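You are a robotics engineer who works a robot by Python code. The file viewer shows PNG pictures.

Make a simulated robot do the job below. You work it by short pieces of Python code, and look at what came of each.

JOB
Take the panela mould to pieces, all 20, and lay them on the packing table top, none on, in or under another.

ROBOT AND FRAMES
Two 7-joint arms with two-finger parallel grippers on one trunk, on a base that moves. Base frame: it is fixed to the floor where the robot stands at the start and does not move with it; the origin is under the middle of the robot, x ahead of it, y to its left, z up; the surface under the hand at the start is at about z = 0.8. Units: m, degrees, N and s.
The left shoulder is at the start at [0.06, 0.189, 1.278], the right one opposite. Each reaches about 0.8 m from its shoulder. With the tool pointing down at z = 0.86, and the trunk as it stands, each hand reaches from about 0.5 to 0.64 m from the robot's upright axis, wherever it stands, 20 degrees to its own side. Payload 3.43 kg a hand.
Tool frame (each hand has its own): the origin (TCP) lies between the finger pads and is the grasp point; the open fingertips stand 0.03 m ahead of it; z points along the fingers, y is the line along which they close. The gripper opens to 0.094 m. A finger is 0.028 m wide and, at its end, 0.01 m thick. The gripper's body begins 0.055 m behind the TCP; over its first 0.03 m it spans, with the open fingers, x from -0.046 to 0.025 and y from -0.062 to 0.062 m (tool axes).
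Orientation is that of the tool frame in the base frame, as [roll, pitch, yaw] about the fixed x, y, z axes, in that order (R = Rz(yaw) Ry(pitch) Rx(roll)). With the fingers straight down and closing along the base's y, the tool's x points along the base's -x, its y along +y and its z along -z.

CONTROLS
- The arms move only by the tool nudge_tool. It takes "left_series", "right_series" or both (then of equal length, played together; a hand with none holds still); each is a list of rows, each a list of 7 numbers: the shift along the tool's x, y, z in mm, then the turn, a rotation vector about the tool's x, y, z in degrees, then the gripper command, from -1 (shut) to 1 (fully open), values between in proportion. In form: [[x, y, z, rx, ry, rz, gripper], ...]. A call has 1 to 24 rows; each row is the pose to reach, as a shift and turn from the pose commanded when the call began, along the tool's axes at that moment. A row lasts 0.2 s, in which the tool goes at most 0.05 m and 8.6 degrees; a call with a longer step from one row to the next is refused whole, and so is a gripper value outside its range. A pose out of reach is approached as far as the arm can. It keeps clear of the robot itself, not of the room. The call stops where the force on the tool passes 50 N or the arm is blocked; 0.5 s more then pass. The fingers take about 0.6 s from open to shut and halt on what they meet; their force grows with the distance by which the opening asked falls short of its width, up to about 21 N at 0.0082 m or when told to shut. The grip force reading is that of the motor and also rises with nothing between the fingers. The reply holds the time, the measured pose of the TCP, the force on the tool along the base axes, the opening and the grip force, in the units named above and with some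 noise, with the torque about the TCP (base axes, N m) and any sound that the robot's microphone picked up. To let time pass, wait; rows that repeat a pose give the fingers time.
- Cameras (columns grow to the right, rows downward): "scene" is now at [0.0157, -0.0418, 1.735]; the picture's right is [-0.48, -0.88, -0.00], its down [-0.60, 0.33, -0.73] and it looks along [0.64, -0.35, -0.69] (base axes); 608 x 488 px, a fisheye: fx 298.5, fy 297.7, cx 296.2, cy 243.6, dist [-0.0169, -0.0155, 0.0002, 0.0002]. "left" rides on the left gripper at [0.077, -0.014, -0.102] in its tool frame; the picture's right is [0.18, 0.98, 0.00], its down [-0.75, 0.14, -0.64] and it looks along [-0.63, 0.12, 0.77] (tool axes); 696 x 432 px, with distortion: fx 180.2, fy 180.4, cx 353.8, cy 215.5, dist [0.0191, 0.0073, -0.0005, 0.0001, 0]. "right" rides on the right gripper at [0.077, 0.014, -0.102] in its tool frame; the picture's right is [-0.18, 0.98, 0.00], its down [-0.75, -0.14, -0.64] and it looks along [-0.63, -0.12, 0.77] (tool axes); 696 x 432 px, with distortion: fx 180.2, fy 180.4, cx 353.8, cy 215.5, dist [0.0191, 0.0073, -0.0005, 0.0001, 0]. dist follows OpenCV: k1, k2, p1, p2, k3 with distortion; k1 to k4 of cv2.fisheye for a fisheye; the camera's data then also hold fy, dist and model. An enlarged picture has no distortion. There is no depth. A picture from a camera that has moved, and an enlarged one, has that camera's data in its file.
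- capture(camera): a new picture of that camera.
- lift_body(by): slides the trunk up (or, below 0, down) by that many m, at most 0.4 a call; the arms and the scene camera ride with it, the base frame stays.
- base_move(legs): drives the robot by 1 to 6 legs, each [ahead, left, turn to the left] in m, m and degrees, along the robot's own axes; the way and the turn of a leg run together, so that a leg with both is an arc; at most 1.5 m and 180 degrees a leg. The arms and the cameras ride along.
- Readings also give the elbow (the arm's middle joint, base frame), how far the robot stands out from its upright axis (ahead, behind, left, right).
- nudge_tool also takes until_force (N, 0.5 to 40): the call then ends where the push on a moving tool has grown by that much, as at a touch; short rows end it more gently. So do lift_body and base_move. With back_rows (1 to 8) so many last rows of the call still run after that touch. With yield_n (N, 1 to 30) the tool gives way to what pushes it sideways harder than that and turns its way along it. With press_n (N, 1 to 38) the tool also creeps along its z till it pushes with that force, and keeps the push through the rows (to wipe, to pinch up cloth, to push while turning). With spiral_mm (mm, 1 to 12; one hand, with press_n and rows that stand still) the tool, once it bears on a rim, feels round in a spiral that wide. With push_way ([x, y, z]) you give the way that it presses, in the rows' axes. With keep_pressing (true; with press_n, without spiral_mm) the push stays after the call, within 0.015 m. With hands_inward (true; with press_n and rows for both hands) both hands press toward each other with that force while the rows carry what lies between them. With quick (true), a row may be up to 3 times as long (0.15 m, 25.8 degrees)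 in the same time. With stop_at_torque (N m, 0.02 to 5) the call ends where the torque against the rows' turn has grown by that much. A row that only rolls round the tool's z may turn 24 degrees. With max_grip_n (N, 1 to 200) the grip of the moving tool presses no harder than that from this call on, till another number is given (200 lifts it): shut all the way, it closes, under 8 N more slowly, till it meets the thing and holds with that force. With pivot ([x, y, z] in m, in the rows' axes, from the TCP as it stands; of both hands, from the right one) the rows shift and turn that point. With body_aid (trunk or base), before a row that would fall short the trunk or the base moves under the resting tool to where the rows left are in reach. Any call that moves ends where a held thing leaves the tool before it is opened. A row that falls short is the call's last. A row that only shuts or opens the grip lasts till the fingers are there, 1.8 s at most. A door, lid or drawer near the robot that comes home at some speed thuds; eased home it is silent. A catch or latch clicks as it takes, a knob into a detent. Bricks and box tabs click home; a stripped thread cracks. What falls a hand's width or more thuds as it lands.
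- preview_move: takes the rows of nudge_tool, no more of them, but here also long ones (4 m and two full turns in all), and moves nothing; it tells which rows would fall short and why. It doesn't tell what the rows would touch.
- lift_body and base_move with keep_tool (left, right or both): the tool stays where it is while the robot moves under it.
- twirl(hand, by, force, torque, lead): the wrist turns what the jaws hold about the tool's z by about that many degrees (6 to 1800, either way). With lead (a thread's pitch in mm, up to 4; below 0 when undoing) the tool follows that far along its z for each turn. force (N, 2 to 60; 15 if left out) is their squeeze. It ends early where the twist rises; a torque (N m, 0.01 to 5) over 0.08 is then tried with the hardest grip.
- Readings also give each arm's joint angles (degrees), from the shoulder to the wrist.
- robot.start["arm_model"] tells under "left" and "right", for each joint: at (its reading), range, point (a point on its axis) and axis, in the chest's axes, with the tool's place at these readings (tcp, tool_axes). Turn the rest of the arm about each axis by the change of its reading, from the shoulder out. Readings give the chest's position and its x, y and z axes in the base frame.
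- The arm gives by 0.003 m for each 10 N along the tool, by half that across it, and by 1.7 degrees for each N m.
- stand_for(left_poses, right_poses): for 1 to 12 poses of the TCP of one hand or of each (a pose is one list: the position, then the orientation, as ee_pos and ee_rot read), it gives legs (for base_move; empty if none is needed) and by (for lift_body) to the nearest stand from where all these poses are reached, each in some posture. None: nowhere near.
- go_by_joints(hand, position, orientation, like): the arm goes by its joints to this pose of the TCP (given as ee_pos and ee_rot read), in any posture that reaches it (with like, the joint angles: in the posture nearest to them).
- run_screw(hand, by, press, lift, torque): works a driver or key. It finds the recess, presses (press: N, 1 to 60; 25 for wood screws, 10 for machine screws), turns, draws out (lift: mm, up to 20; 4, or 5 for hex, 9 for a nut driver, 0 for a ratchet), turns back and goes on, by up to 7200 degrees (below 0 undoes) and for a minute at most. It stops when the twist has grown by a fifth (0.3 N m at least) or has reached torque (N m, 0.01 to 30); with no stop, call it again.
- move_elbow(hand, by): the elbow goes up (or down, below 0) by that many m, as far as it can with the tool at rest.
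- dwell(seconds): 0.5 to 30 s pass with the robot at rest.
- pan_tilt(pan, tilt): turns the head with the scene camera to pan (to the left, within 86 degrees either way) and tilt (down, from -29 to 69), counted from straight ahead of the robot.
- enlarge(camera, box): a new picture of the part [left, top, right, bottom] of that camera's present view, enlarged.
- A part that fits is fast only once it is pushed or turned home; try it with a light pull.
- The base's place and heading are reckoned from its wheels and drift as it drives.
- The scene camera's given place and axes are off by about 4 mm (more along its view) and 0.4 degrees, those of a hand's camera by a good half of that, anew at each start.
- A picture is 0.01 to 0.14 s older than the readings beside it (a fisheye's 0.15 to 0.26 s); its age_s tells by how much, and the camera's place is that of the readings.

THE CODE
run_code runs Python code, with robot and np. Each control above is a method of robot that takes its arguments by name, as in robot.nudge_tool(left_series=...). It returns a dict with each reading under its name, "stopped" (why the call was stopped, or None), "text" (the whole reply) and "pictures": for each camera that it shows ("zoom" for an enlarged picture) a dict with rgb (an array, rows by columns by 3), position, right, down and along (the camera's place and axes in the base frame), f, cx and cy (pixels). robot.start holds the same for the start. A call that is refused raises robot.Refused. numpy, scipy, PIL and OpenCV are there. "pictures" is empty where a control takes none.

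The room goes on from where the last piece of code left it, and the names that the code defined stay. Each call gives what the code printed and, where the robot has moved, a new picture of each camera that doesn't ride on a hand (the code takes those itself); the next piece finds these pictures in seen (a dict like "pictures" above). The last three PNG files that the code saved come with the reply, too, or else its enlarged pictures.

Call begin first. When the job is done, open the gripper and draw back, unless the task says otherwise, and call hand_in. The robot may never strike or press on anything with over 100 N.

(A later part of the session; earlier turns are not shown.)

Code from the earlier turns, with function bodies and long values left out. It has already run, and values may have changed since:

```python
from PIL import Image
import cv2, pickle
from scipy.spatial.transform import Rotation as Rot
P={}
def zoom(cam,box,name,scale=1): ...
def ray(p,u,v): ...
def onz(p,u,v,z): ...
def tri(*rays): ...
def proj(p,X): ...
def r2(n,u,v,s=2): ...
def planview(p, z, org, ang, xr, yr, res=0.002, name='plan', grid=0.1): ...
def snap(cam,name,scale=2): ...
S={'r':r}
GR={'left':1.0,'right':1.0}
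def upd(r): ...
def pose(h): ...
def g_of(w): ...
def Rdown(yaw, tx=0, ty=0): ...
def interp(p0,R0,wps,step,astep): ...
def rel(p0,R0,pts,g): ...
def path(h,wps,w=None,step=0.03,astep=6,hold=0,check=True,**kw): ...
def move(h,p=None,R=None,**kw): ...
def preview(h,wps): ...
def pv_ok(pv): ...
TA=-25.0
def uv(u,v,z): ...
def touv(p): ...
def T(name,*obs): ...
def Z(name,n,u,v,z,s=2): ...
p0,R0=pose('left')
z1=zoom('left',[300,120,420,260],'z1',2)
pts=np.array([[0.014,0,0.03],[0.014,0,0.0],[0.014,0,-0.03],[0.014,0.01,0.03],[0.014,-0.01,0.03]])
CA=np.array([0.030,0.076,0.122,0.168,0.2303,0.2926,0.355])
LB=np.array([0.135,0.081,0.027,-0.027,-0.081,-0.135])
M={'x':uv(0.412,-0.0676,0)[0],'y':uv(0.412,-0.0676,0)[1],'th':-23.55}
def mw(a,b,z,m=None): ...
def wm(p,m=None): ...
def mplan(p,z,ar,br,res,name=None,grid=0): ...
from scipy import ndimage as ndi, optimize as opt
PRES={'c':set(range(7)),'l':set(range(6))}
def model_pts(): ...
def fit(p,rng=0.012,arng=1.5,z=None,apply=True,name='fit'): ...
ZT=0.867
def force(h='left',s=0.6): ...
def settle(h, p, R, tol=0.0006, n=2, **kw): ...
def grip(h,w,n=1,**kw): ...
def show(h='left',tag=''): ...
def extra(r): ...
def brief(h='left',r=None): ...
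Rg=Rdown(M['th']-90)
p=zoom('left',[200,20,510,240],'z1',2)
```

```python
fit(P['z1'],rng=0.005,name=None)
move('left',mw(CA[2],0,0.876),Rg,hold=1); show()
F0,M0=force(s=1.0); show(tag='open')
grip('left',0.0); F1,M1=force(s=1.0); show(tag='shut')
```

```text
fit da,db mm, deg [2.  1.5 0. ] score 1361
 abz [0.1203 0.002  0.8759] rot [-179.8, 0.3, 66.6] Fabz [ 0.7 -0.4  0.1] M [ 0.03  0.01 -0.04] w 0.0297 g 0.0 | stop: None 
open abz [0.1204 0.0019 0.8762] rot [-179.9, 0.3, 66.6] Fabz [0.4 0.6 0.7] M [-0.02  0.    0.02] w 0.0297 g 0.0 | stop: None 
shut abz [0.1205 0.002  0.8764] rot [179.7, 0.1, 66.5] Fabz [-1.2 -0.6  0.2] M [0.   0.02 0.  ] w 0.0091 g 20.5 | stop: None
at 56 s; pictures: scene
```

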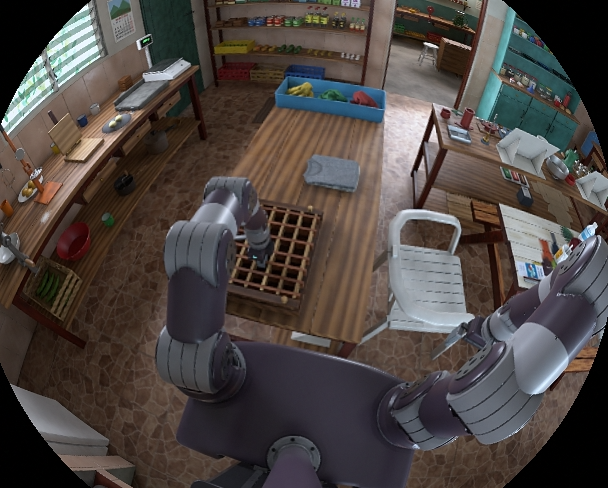

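```python
def up(h,dz,step=0.004,**kw):
    # straight up, from the commanded pose
    p0,R0=pose(h); n=int(np.ceil(abs(dz)/step))
    d=R0.inv().apply([0,0,dz*1000])
    rows=[[*map(float,d*i/n),0,0,0,GR[h]] for i in range(1,n+1)]
    return upd(robot.nudge_tool(**{h+'_series':rows},**kw))
for k in range(4):
    r=up('left',0.012,step=0.003,until_force=8); show()
    if r['stopped']: break
snap('left','l1')
```

```text
abz [0.1199 0.0007 0.8893] rot [179.7, 0.1, 66.5] Fabz [-1.1  0.1 -1. ] M [-0.02 -0.01  0.  ] w 0.0091 g 20.8 | stop: None 
 abz [0.1207 0.0001 0.9002] rot [179.7, 0.1, 66.5] Fabz [-0.1 -0.3 -1.4] M [ 0.04 -0.02 -0.06] w 0.0091 g 21.1 | stop: None 
 abz [0.1213 0.0006 0.9117] rot [179.7, 0.1, 66.5] Fabz [-0.6  0.2 -0.4] M [0.04 0.01 0.01] w 0.0091 g 20.9 | stop: None 
 abz [0.1223 0.0019 0.9241] rot [179.7, 0.1, 66.5] Fabz [-0.2 -0.2 -0.6] M [0.01 0.01 0.  ] w 0.0091 g 20.7 | stop: None
at 61 s; pictures: scene, l1.png
```

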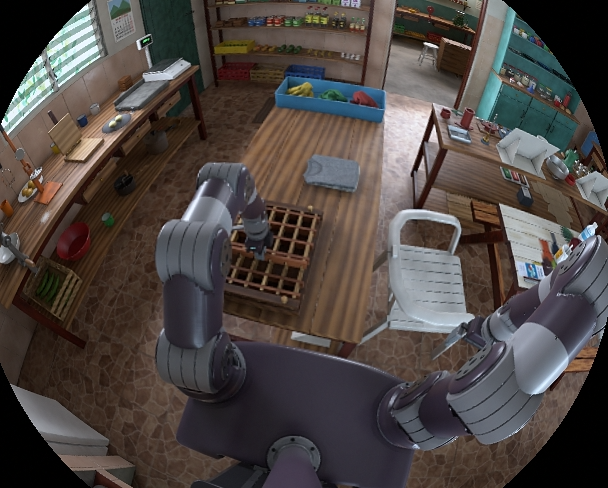

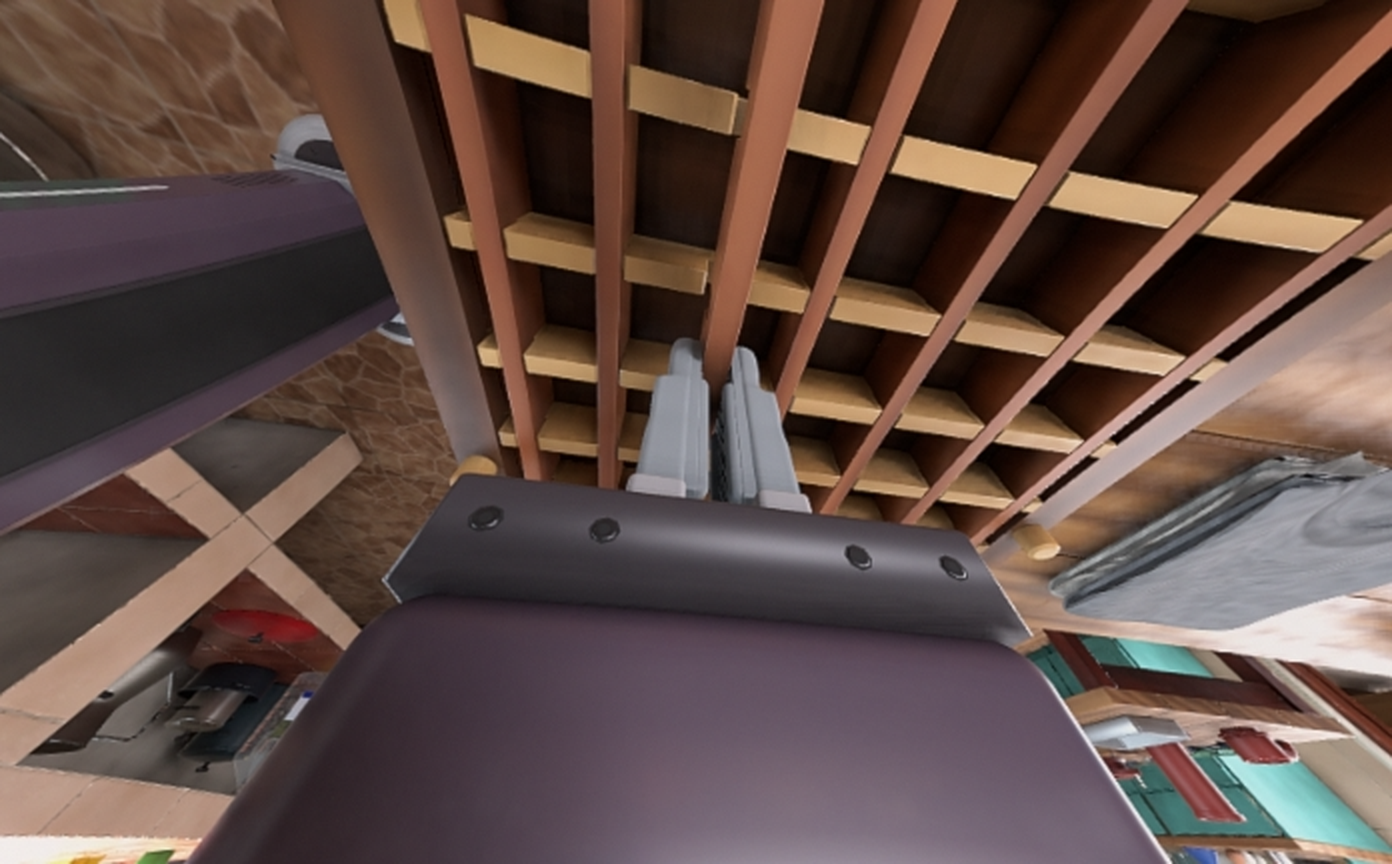

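```python
up('left',0.07,step=0.02); show()
Rp=Rdown(M['th'])
move('left',mw(0.16,-0.23,0.99),Rp,step=0.025); show()
zoom('scene',[230,190,400,340],'z1',2)
move('left',mw(0.16,-0.23,0.875),Rp,step=0.02); show()
r=up('left',-0.035,step=0.002,until_force=2.5); show()
snap('left','l1')
```

```text
abz [ 0.1233 -0.      0.994 ] rot [179.7, 0.1, 66.5] Fabz [ 0.6 -0.4 -0.1] M [ 0.03 -0.01  0.  ] w 0.0091 g 21.4 | stop: None 
 abz [ 0.1603 -0.2309  0.9912] rot [-179.9, -0.3, 156.8] Fabz [-0.2 -0.4 -0.7] M [0.02 0.01 0.  ] w 0.0091 g 20.8 | stop: None 
z1 (608, 608, 3) {'position': array([-0.0715, -0.3015,  1.7266]), 'right': array([-0.1722, -0.9851, -0.0013]), 'down': array([-0.8083,  0.142 , -0.5714]), 'along': array([ 0.563 , -0.0974, -0.8207]), 'f': 991.3, 'cx': 232.7, 'cy': 223.4, 'age_s': 0.196}
 abz [ 0.1601 -0.229   0.8733] rot [179.9, 0.0, 156.8] Fabz [-0.1  0.3  0. ] M [ 0.01 -0.02  0.03] w 0.0091 g 20.9 | stop: None 
 abz [ 0.1594 -0.2288  0.8477] rot [179.9, 0.1, 156.8] Fabz [ 0.6 -0.2  0.5] M [-0.   -0.04  0.01] w 0.0091 g 20.7 | stop: stopped in row 16 (left hand): the force on the tool changed by as much as was asked; the
at 72 s; pictures: scene, z1.png, l1.png
```

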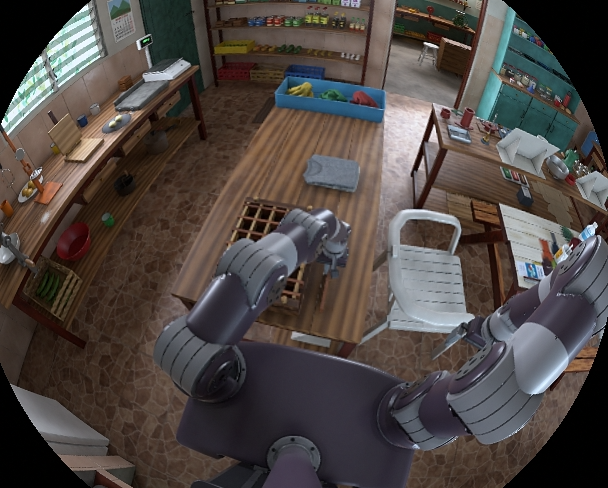

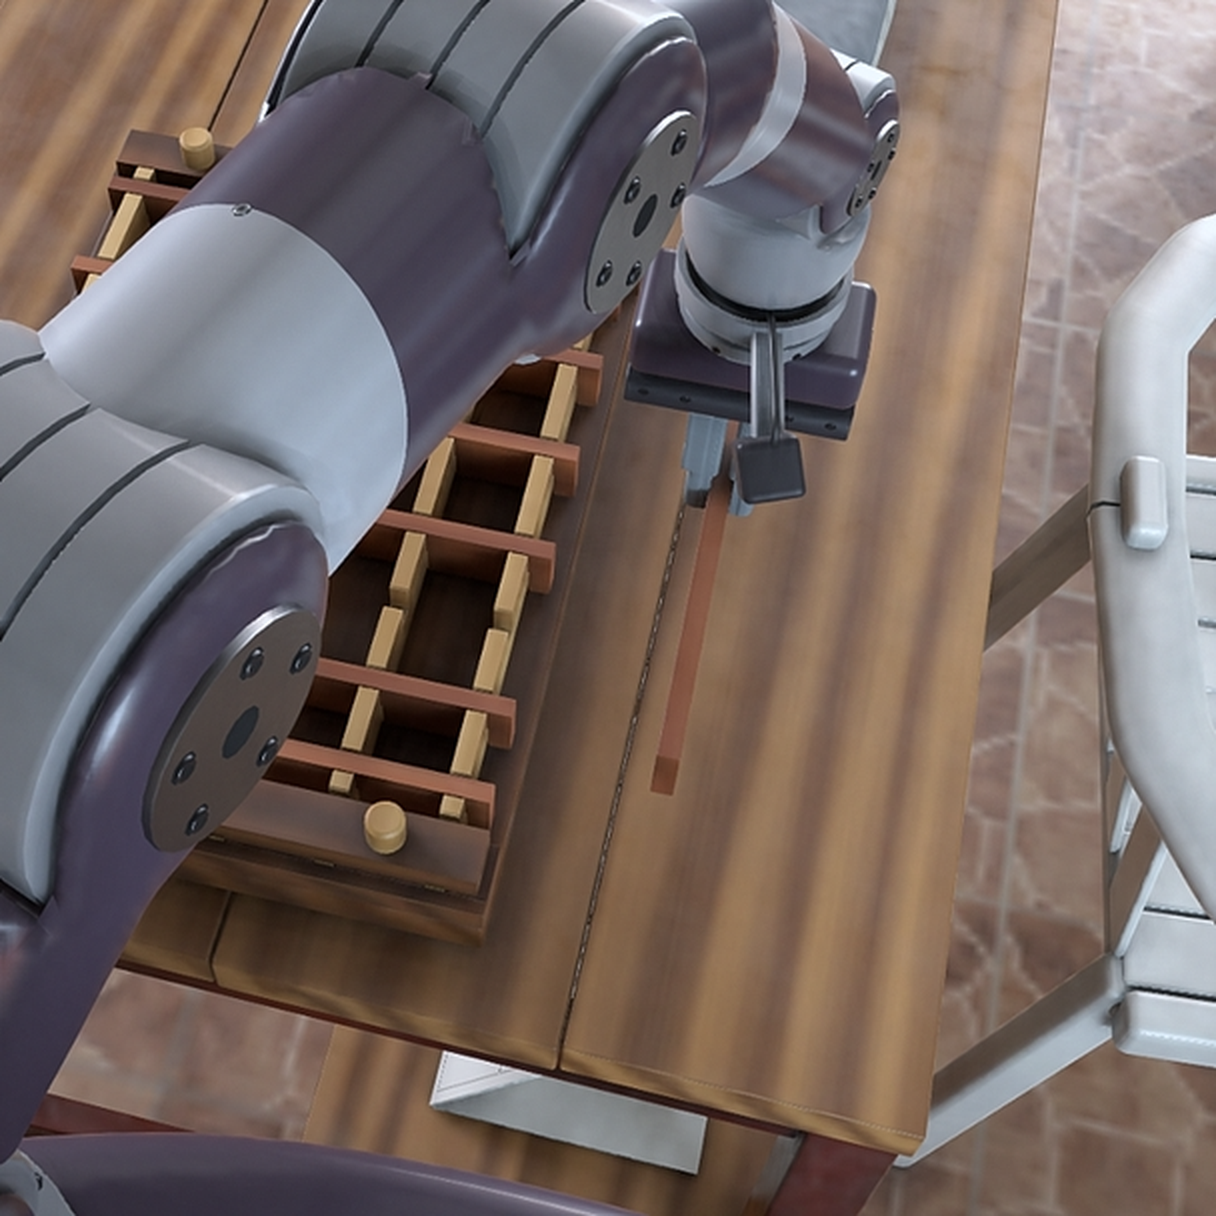

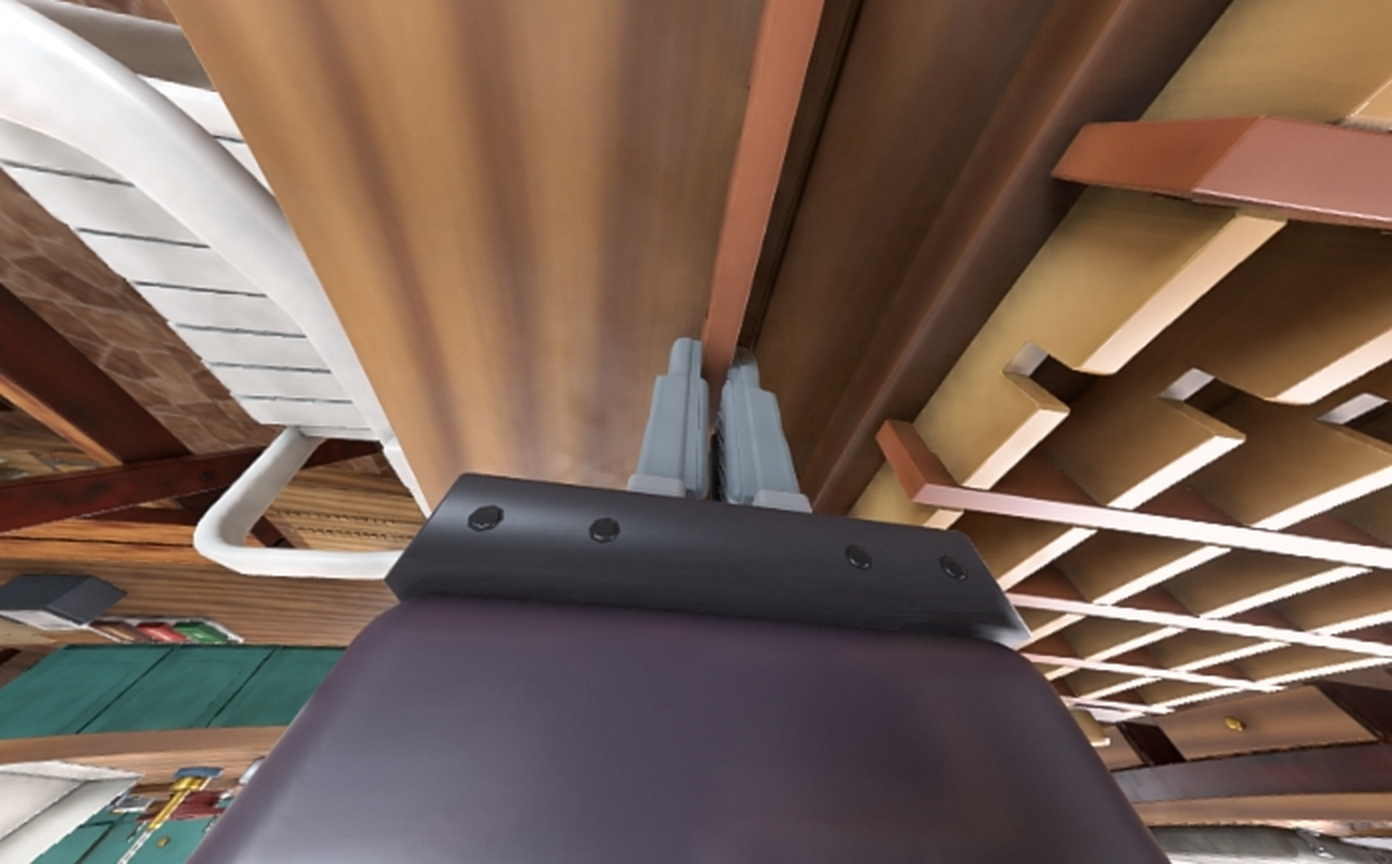

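```python
for z in (0.75,0.8,0.85,0.9):
    o,d=r2('z1',1092,500); x1=o+d*(z-o[2])/d[2]
    o,d=r2('v2',470,500); x2=o+d*(z-o[2])/d[2]
    print(z,wm(x1),wm(x2))
def mdir(deg): return np.array([np.cos(np.radians(M['th']+deg)),np.sin(np.radians(M['th']+deg)),0])
ZH=np.array([0,0,1.0])
def lay_geo(R0,d,phi):
    R=Rot.from_rotvec(np.cross(ZH,d)*np.radians(phi))*R0
    zt=R.apply([0,0,1]); n=np.cos(np.radians(phi))*d-np.sin(np.radians(phi))*ZH
    return R,zt,n
def lay_down(h,Pv,d,R0,e,phi=35,zsafe=0.97):
    R,zt,n=lay_geo(R0,d,phi)
    tcp=Pv-zt*e-n*0.005
    hi=tcp.copy(); hi[2]=zsafe
    path(h,[(hi,R),(tcp+ZH*0.012,R)],step=0.02,hold=1)
    settle(h,tcp+ZH*0.012,R,tol=0.0015,n=1)
    r=up(h,-0.02,step=0.002,until_force=2.5); show(h,'touch')
    p,_=pose(h); print('   pivot now',np.round(wm(p+zt*e+n*0.005),4))
    return r
def lay_release(h,d,R0,e,phi=35,H=0.040,w=0.018):
    R,zt,n=lay_geo(R0,d,phi)
    p,Rm=pose(h); Pv=p+zt*e+n*0.005; Pv[2]=0.8
    grip(h,w,n=2)
    def tcpA(x,z): return Pv+d*x+ZH*z-zt*0.03-n*w/2
    rr=H-0.007
    wps=[(tcpA(rr*np.cos(np.radians(al)),rr*np.sin(np.radians(al))),Rm) for al in (50,43,36,30,26)]
    zl=rr*np.sin(np.radians(26))
    wps+=[(tcpA(H+0.008,zl),Rm)]
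    path(h,wps,step=0.004)
    show(h,'laid')
    p,_=pose(h)
    path(h,[(p+ZH*0.015+d*0.003,Rm),(p+ZH*0.10,Rm)],step=0.02)
E=0.0477
up('left',0.03,step=0.015)
Pv=mw(0.15,-0.352,0.8); d=mdir(90)
lay_down('left',Pv,d,Rp,E,zsafe=0.90)
snap('left','l1')
```

```text
0.75 [ 0.3507 -0.4351  0.75  ] [ 0.2659 -0.4409  0.75  ]
0.8 [ 0.3144 -0.4245  0.8   ] [ 0.2382 -0.4219  0.8   ]
0.85 [ 0.2781 -0.4138  0.85  ] [ 0.2105 -0.4029  0.85  ]
0.9 [ 0.2417 -0.4032  0.9   ] [ 0.1829 -0.3838  0.9   ]
touch abz [ 0.1511 -0.329   0.8416] rot [-145.0, 0.0, 156.8] Fabz [-0.1  0.7  1.8] M [-0.02 -0.03 -0.01] w 0.0091 g 21.2 | stop: stopped in row 9 (left hand): the force on the tool changed by as much as was asked; the c 
   pivot now [ 0.1511 -0.3523  0.7997]
at 78 s; pictures: scene, l1.png
```

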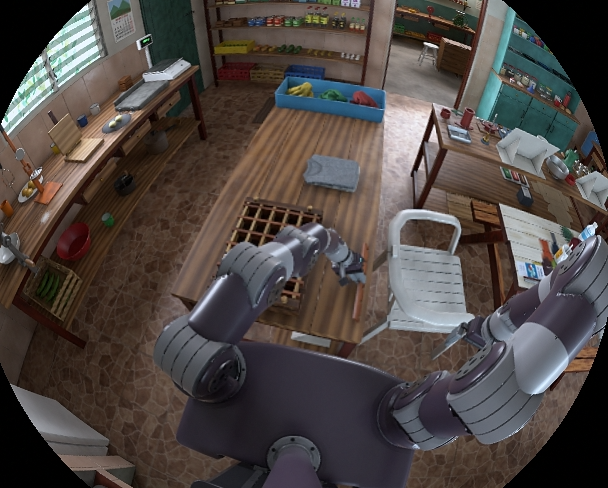

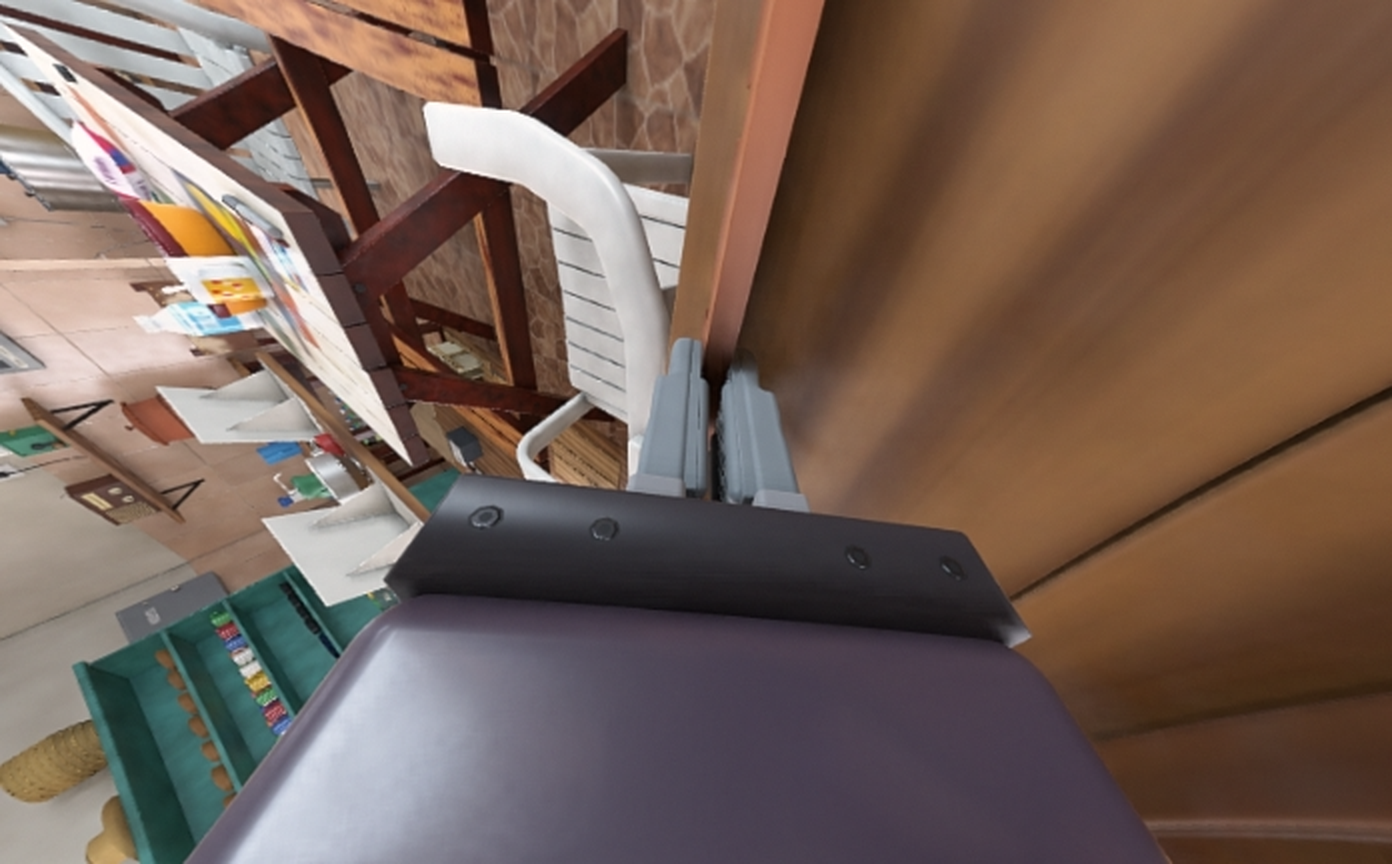

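```python
def lay_release(h,d,R0,e,phi=35,H=0.040,w=0.018,pic=None):
    R,zt,n=lay_geo(R0,d,phi)
    p,Rm=pose(h); Pv=p+zt*e+n*0.005; Pv[2]=0.8
    grip(h,w,n=2)
    def tcpA(x,z): return Pv+d*x+ZH*z-zt*0.03-n*w/2
    rr=H-0.007
    wps=[(tcpA(rr*np.cos(np.radians(al)),rr*np.sin(np.radians(al))),Rm) for al in (50,43,36,30,26)]
    zl=rr*np.sin(np.radians(26))
    wps+=[(tcpA(H+0.008,zl),Rm)]
    path(h,wps,step=0.004)
    show(h,'laid')
    if pic: zoom('left',[250,0,480,240],pic,1.5)
def retreat(h,d,z=0.95):
    p,Rm=pose(h); q=p.copy(); q[2]=z
    path(h,[(p+ZH*0.015+d*0.003,Rm),(q,Rm)],step=0.02)
def zoom(cam,box,name,scale=1):
    r=robot.enlarge(camera=cam,box=box)
    p=r['pictures']['zoom']; P[name]=p
    im=Image.fromarray(p['rgb'])
    if scale:
        if scale!=1: im=im.resize((int(im.width*scale),int(im.height*scale)),Image.LANCZOS)
        im.save(name+'.png')
    return p
lay_release('left',d,Rp,E,pic='z1')
```

```text
laid abz [ 0.1495 -0.2941  0.8443] rot [-145.0, -0.1, 156.8] Fabz [0.4 0.1 0.6] M [0.02 0.01 0.01] w 0.0184 g 0.0 | stop: None
at 83 s; pictures: scene, z1.png
```

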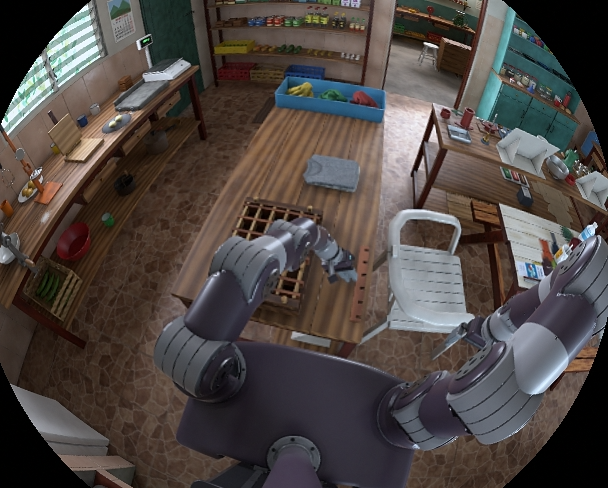

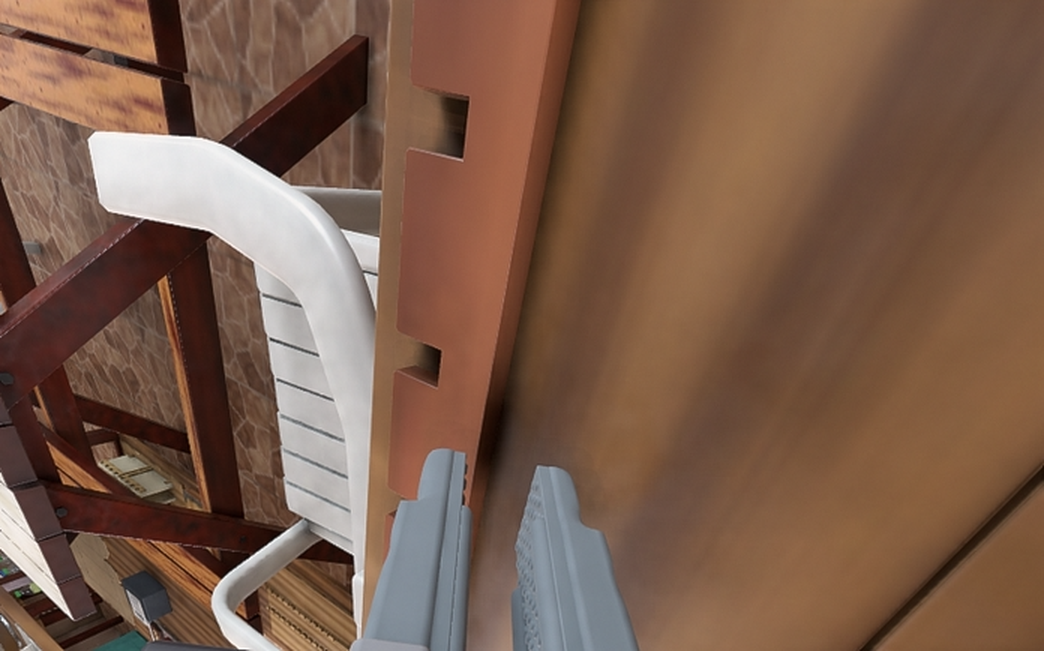

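```python
PRES['c'].discard(2)
retreat('left',d)
move('left',mw(0.08,-0.2,1.04),Rp,w=0.03,hold=1)
p=zoom('left',[100,0,600,260],'v2',0)
mplan(p,0.81,(-0.1,0.45),(-0.42,0.0),0.0006,'p1',0.05)
fit(p,apply=False,name=None)
```

```text
fit da,db mm, deg [-3.5 -2.   0. ] score 2804
at 86 s; pictures: scene, p1.png
```

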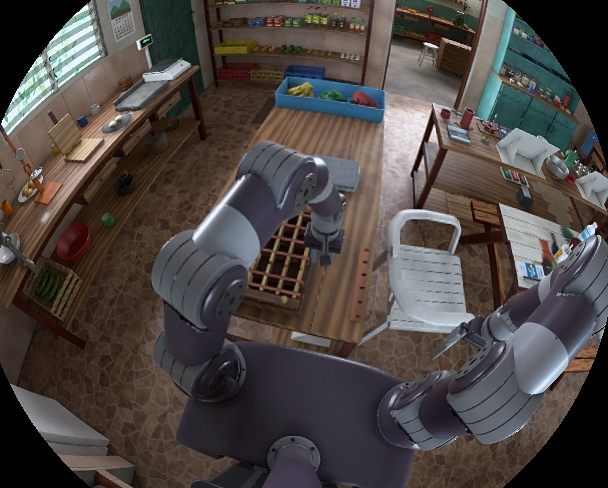

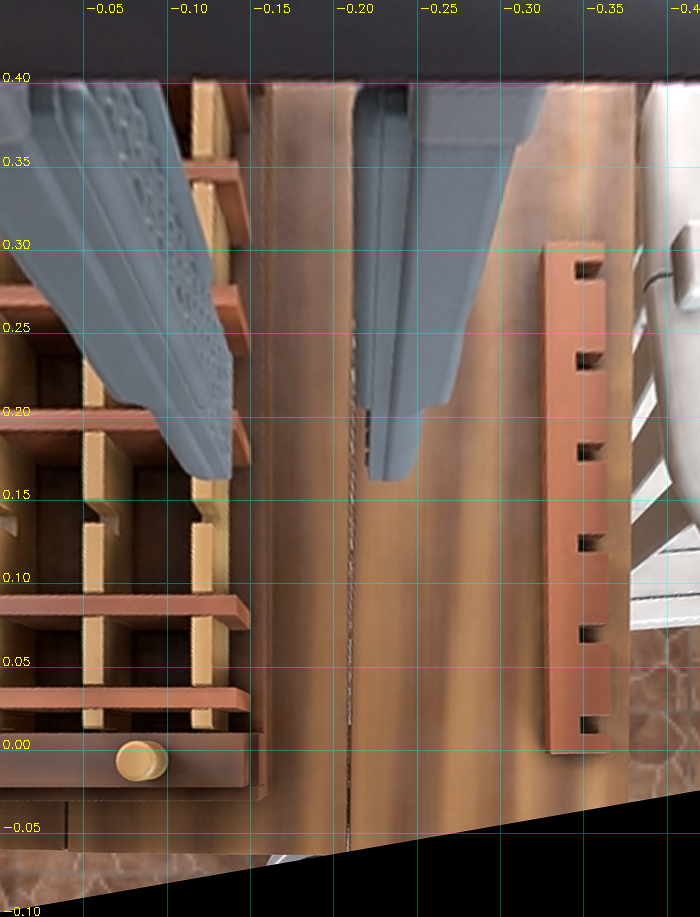

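```python
def pick_slat(h,a,b,yaw,zg=0.876,w=0.03,dofit=True,rng=0.006,zup=0.99):
    Rg=Rdown(M['th']+yaw)
    move(h,mw(a,b,0.99),Rg,w=w)
    move(h,mw(a,b,0.95),Rg,hold=1)
    if dofit:
        p=zoom(h,[150,0,560,240],'zf',0); x=fit(p,rng=rng,arng=0.75 if rng<0.01 else 2)
        Rg=Rdown(M['th']+yaw)
    move(h,mw(a,b,0.91),Rg,step=0.015,hold=1); settle(h,mw(a,b,0.91),Rg,tol=0.001,n=1)
    r=move(h,mw(a,b,zg),Rg,step=0.005,until_force=4)
    if r['stopped']: raise RuntimeError('touched on the way down')
    settle(h,mw(a,b,zg),Rg,tol=0.0012,n=1)
    grip(h,0.0); show(h,'shut')
    if not 0.007<S['r'][h+'_grip_width']<0.013: raise RuntimeError('width')
    z0=pose(h)[0][2]
    r=up(h,0.045,step=0.004,until_force=8); show(h,'pulled')
    if r['stopped']: raise RuntimeError('stuck')
    up(h,zup-pose(h)[0][2],step=0.02)
    return z0
def lay(h,Pv,d,R0,e,pic='z1',H=0.035,zsafe=0.97,zout=0.96):
    r=lay_down(h,Pv,d,R0,e,zsafe=zsafe)
    if not r['stopped']: raise RuntimeError('no touch')
    lay_release(h,d,R0,e,H=H,pic=pic)
    retreat(h,d,zout)
z0=pick_slat('left',CA[1],0,-90); PRES['c'].discard(1)
Rp=Rdown(M['th'])
move('left',mw(0.15,-0.25,0.99),Rp,step=0.025)
lay('left',mw(0.15,-0.262,0.8),mdir(-90),Rp,z0-0.8287)
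move('left',mw(0.08,-0.2,1.04),Rp,w=0.03,hold=1)
p=zoom('left',[100,0,600,260],'v2',0)
mplan(p,0.81,(-0.1,0.45),(-0.42,0.0),0.0006,'p1',0.05);
```

```text
fit da,db mm, deg [-1.  0.  0.] score 1971
shut abz [ 0.0772 -0.0009  0.8761] rot [-179.5, -0.3, 66.7] Fabz [-2.9 -0.5  0.8] M [ 0.01  0.06 -0.05] w 0.0096 g 21.0 | stop: None 
pulled abz [0.0782 0.0004 0.9213] rot [-179.6, -0.3, 66.8] Fabz [-0.  -0.2 -1.5] M [ 0.01 -0.02  0.  ] w 0.0095 g 21.2 | stop: None 
Traceback (most recent call last):
  File "code23", line 28, in <module>
    lay('left',mw(0.15,-0.262,0.8),mdir(-90),Rp,z0-0.8287)
    ~~~^^^^^^^^^^^^^^^^^^^^^^^^^^^^^^^^^^^^^^^^^^^^^^^^^^^
  File "code23", line 21, in lay
    r=lay_down(h,Pv,d,R0,e,zsafe=zsafe)
  File "code20", line 16, in lay_down
    path(h,[(hi,R),(tcp+ZH*0.012,R)],step=0.02,hold=1)
    ~~~~^^^^^^^^^^^^^^^^^^^^^^^^^^^^^^^^^^^^^^^^^^^^^^
  File "code7", line 39, in path
    if not pv_ok(pv): raise RuntimeError('preview: '+pv['text'])
                      ^^^^^^^^^^^^^^^^^^^^^^^^^^^^^^^^^^^^^^^^^^
RuntimeError: preview: left hand would fall short: row 4, 5, 6, 7, 8, 9, 10, 11, 12, 13 (row 4: joint 6 at its end (1 is at the shoulder); short by 0.007 m and 6.0 degrees; the last pose is in reach with the trunk moved by -0.15 m; with body_aid the robot looks for a place from which the rows are in reach)
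at 104 s; pictures: scene, fit.png
```

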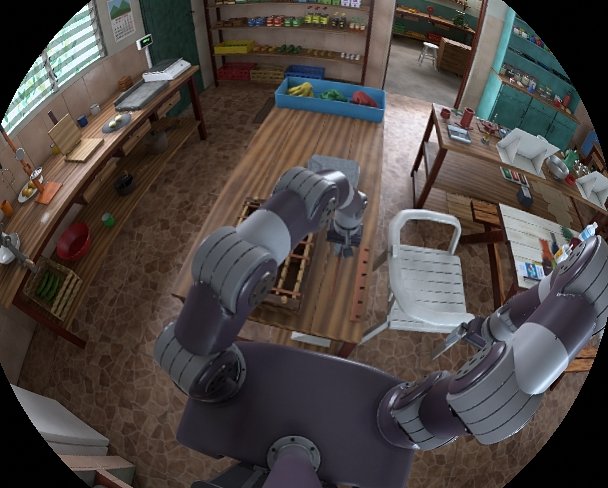

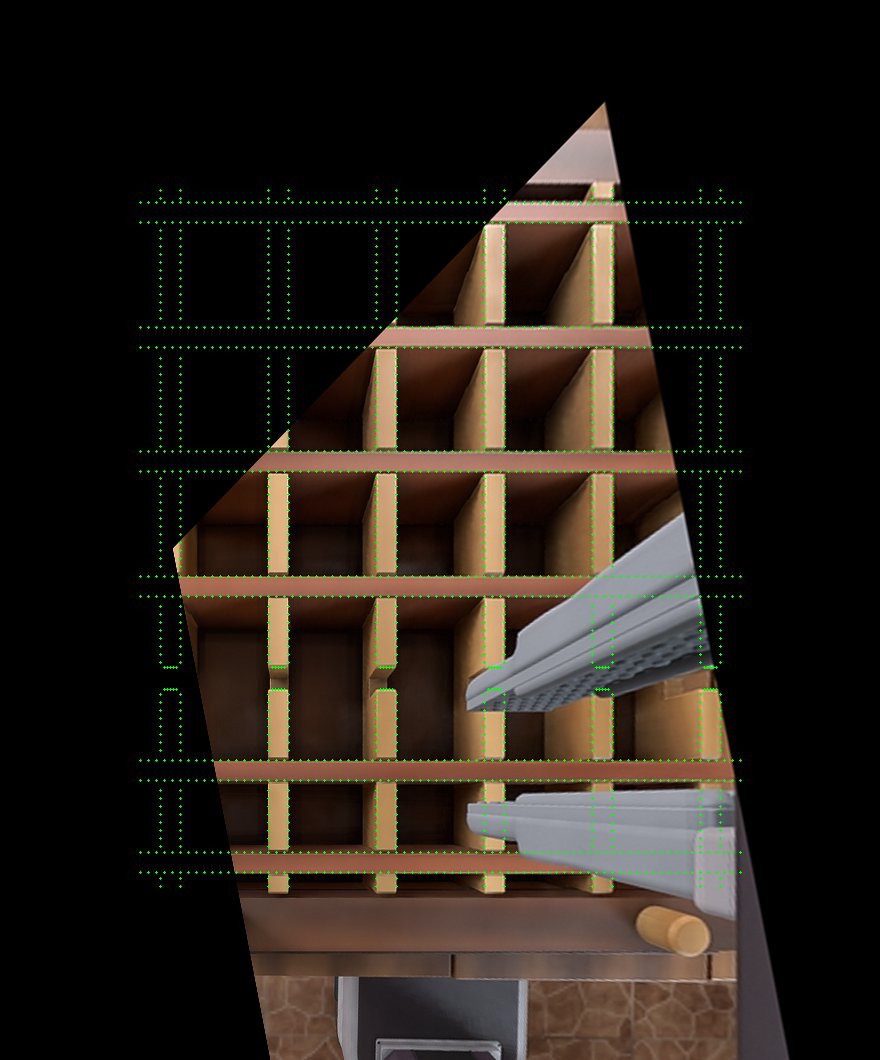

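```python
print(S['r']['left_joint angles'],S['r']['chest position'])
for a in (0.15,0.11):
  for phi in (35,30,25):
    R,zt,n=lay_geo(Rp,mdir(-90),phi)
    tcp=mw(a,-0.262,0.8)-zt*0.0477-n*0.005
    pv=preview('left',[(tcp+ZH*0.06,R),(tcp,R),(tcp+mdir(-90)*0.035,R),(tcp+mdir(-90)*0.035+ZH*0.05,R)])
    print(a,phi,pv['text'][:200])
```

```text
[-21.4, 51.7, 27.9, 59.4, -0.3, 40.6, 22.9] [-0.0901, -0.3143, 1.2844]
0.15 35 left hand would fall short: row 1, 2, 3, 4 (row 1: joint 6 at its end (1 is at the shoulder); short by 0.046 m and 17.0 degrees; the last pose is in reach with the trunk moved by -0.2 m; with body_aid
0.15 30 left hand would fall short: row 1, 2, 3, 4 (row 1: joint 6 at its end (1 is at the shoulder); short by 0.036 m and 12.0 degrees; the last pose is in reach with the trunk moved by -0.1 m; with body_aid
0.15 25 left hand would fall short: row 1, 2, 3, 4 (row 1: joint 6 at its end (1 is at the shoulder); short by 0.026 m and 7.0 degrees; the last pose is in reach with the trunk moved by -0.05 m; with body_aid
0.11 35 left hand would fall short: row 1, 2, 3, 4 (row 1: joint 6 at its end (1 is at the shoulder); short by 0.038 m and 13.0 degrees; the last pose is in reach with the trunk moved by -0.05 m; with body_ai
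0.11 30 left hand would fall short: row 1, 2, 3, 4 (row 1: joint 6 at its end (1 is at the shoulder); short by 0.023 m and 7.0 degrees; another posture of the arm reaches the last pose; with body_aid the robo
0.11 25 left hand would fall short: row 1, 2, 3, 4 (row 1: joint 6 at its end (1 is at the shoulder); short by 0.006 m and 1.0 degrees; another posture of the arm reaches the last pose; with body_aid the robo
at 104 s; pictures: scene
```

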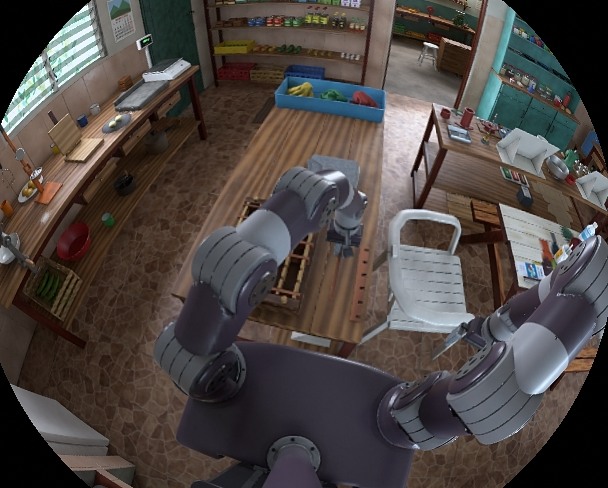

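```python
r=upd(robot.pan_tilt(pan=-60,tilt=60)); p=snap('scene','s1')
planview(p,0.0,(0,0),TA,(-0.9,1.4),(-2.0,0.2),res=0.0025,name='floor',grid=0.25);
r=upd(robot.pan_tilt(pan=15,tilt=55))
```

```text
at 108 s; pictures: scene, s1.png, floor.png
```

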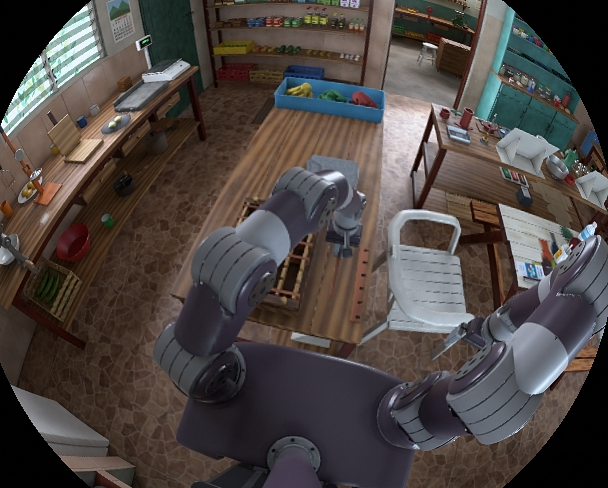

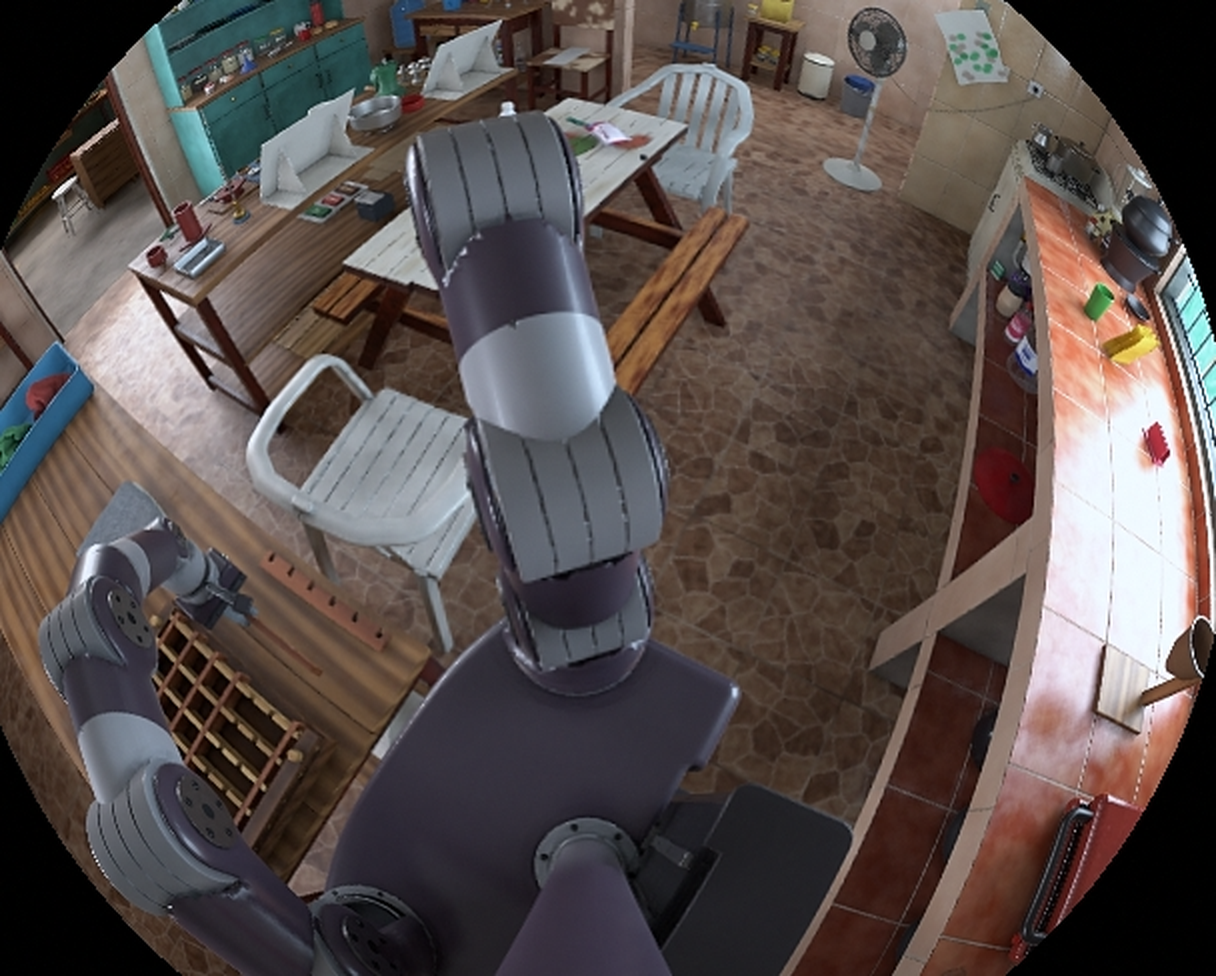

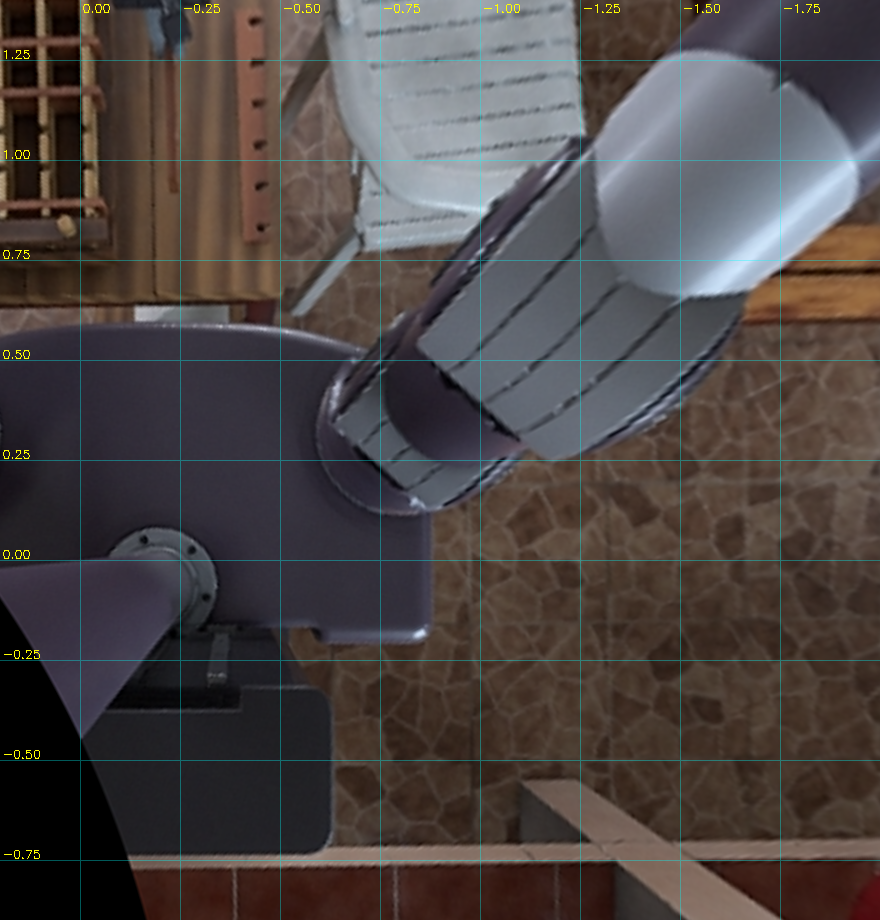

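```python
move('left',mw(0.13,-0.02,1.0),Rp,step=0.03)
r=upd(robot.base_move(legs=[[0,-0.24,0]])); show(); print(r['robot x, y, heading'])
move('left',mw(0.10,-0.20,1.02),Rp,hold=1)
p=zoom('left',[100,0,600,260],'v2',0)
fit(p,apply=False)
for a in (0.15,):
  for b in (-0.262,-0.19):
    R,zt,n=lay_geo(Rp,mdir(-90),35)
    tcp=mw(a,b,0.8)-zt*0.0477-n*0.005
    pv=preview('left',[(tcp+ZH*0.1,R),(tcp,R),(tcp+mdir(-90)*0.035,R),(tcp+mdir(-90)*0.035+ZH*0.1,R)])
    print(a,b,pv['text'][:200])
```

```text
abz [ 0.1256 -0.2592  0.9983] rot [179.8, -0.2, 156.7] Fabz [ 0.  -1.1 -1.4] M [ 0.01  0.02 -0.03] w 0.0095 g 20.7 | stop: None 
[-0.1924, -0.5295, -25.0]
fit da,db mm, deg [-2. -2.  0.] score 2889
0.15 -0.262 every row is in reach
0.15 -0.19 every row is in reach
at 114 s; pictures: scene, fit.png
```

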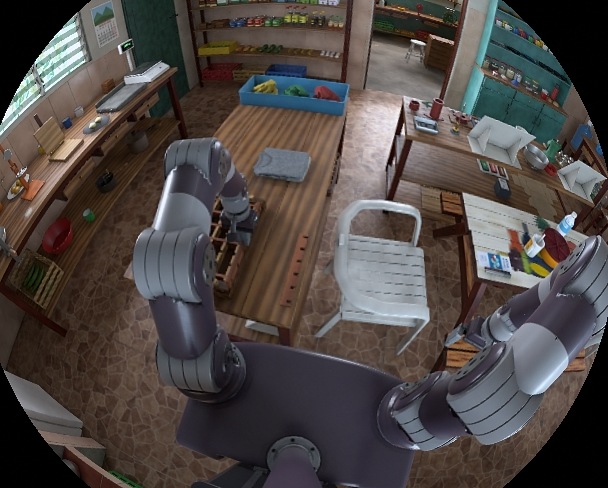

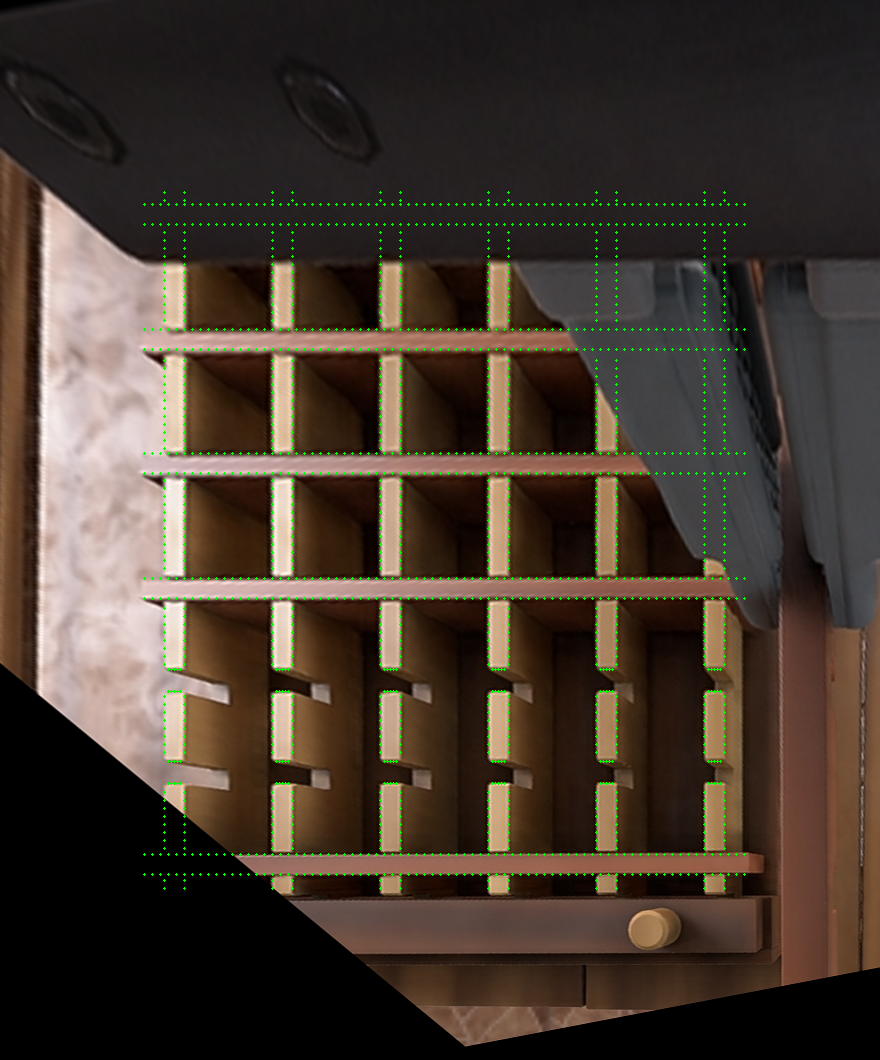

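```python
lay('left',mw(0.15,-0.258,0.8),mdir(-90),Rp,z0-0.8287)
move('left',mw(0.08,-0.2,1.04),Rp,w=0.03,hold=1)
p=zoom('left',[100,0,600,260],'v2',0)
mplan(p,0.81,(-0.1,0.45),(-0.42,0.0),0.0006,'p1',0.05)
Rg=Rdown(M['th']-90)
print(preview('left',[(mw(CA[3],0,0.99),Rg),(mw(CA[3],0,0.876),Rg)])['text'])
```

```text
touch abz [ 0.1486 -0.2813  0.8406] rot [145.1, -0.2, 156.3] Fabz [-0.7 -0.2 -0.3] M [-0.03  0.13  0.01] w 0.0095 g 21.6 | stop: stopped in row 8 (left hand): the force on the tool changed by as much as was asked; the c 
   pivot now [ 0.1486 -0.2582  0.7989]
laid abz [ 0.1495 -0.3102  0.8415] rot [145.0, -0.1, 156.4] Fabz [-0.  -0.9  1.1] M [ 0.   -0.01  0.03] w 0.0177 g 0.1 | stop: None 
left hand would fall short: row 1, 2 (row 1: joint 6 at its end (1 is at the shoulder); short by 0.003 m and 1.0 degrees; the last pose is in reach with the trunk moved by -0.1 m; with body_aid the robot looks for a place from which the rows are in reach)
at 127 s; pictures: scene, z1.png, p1.png
```

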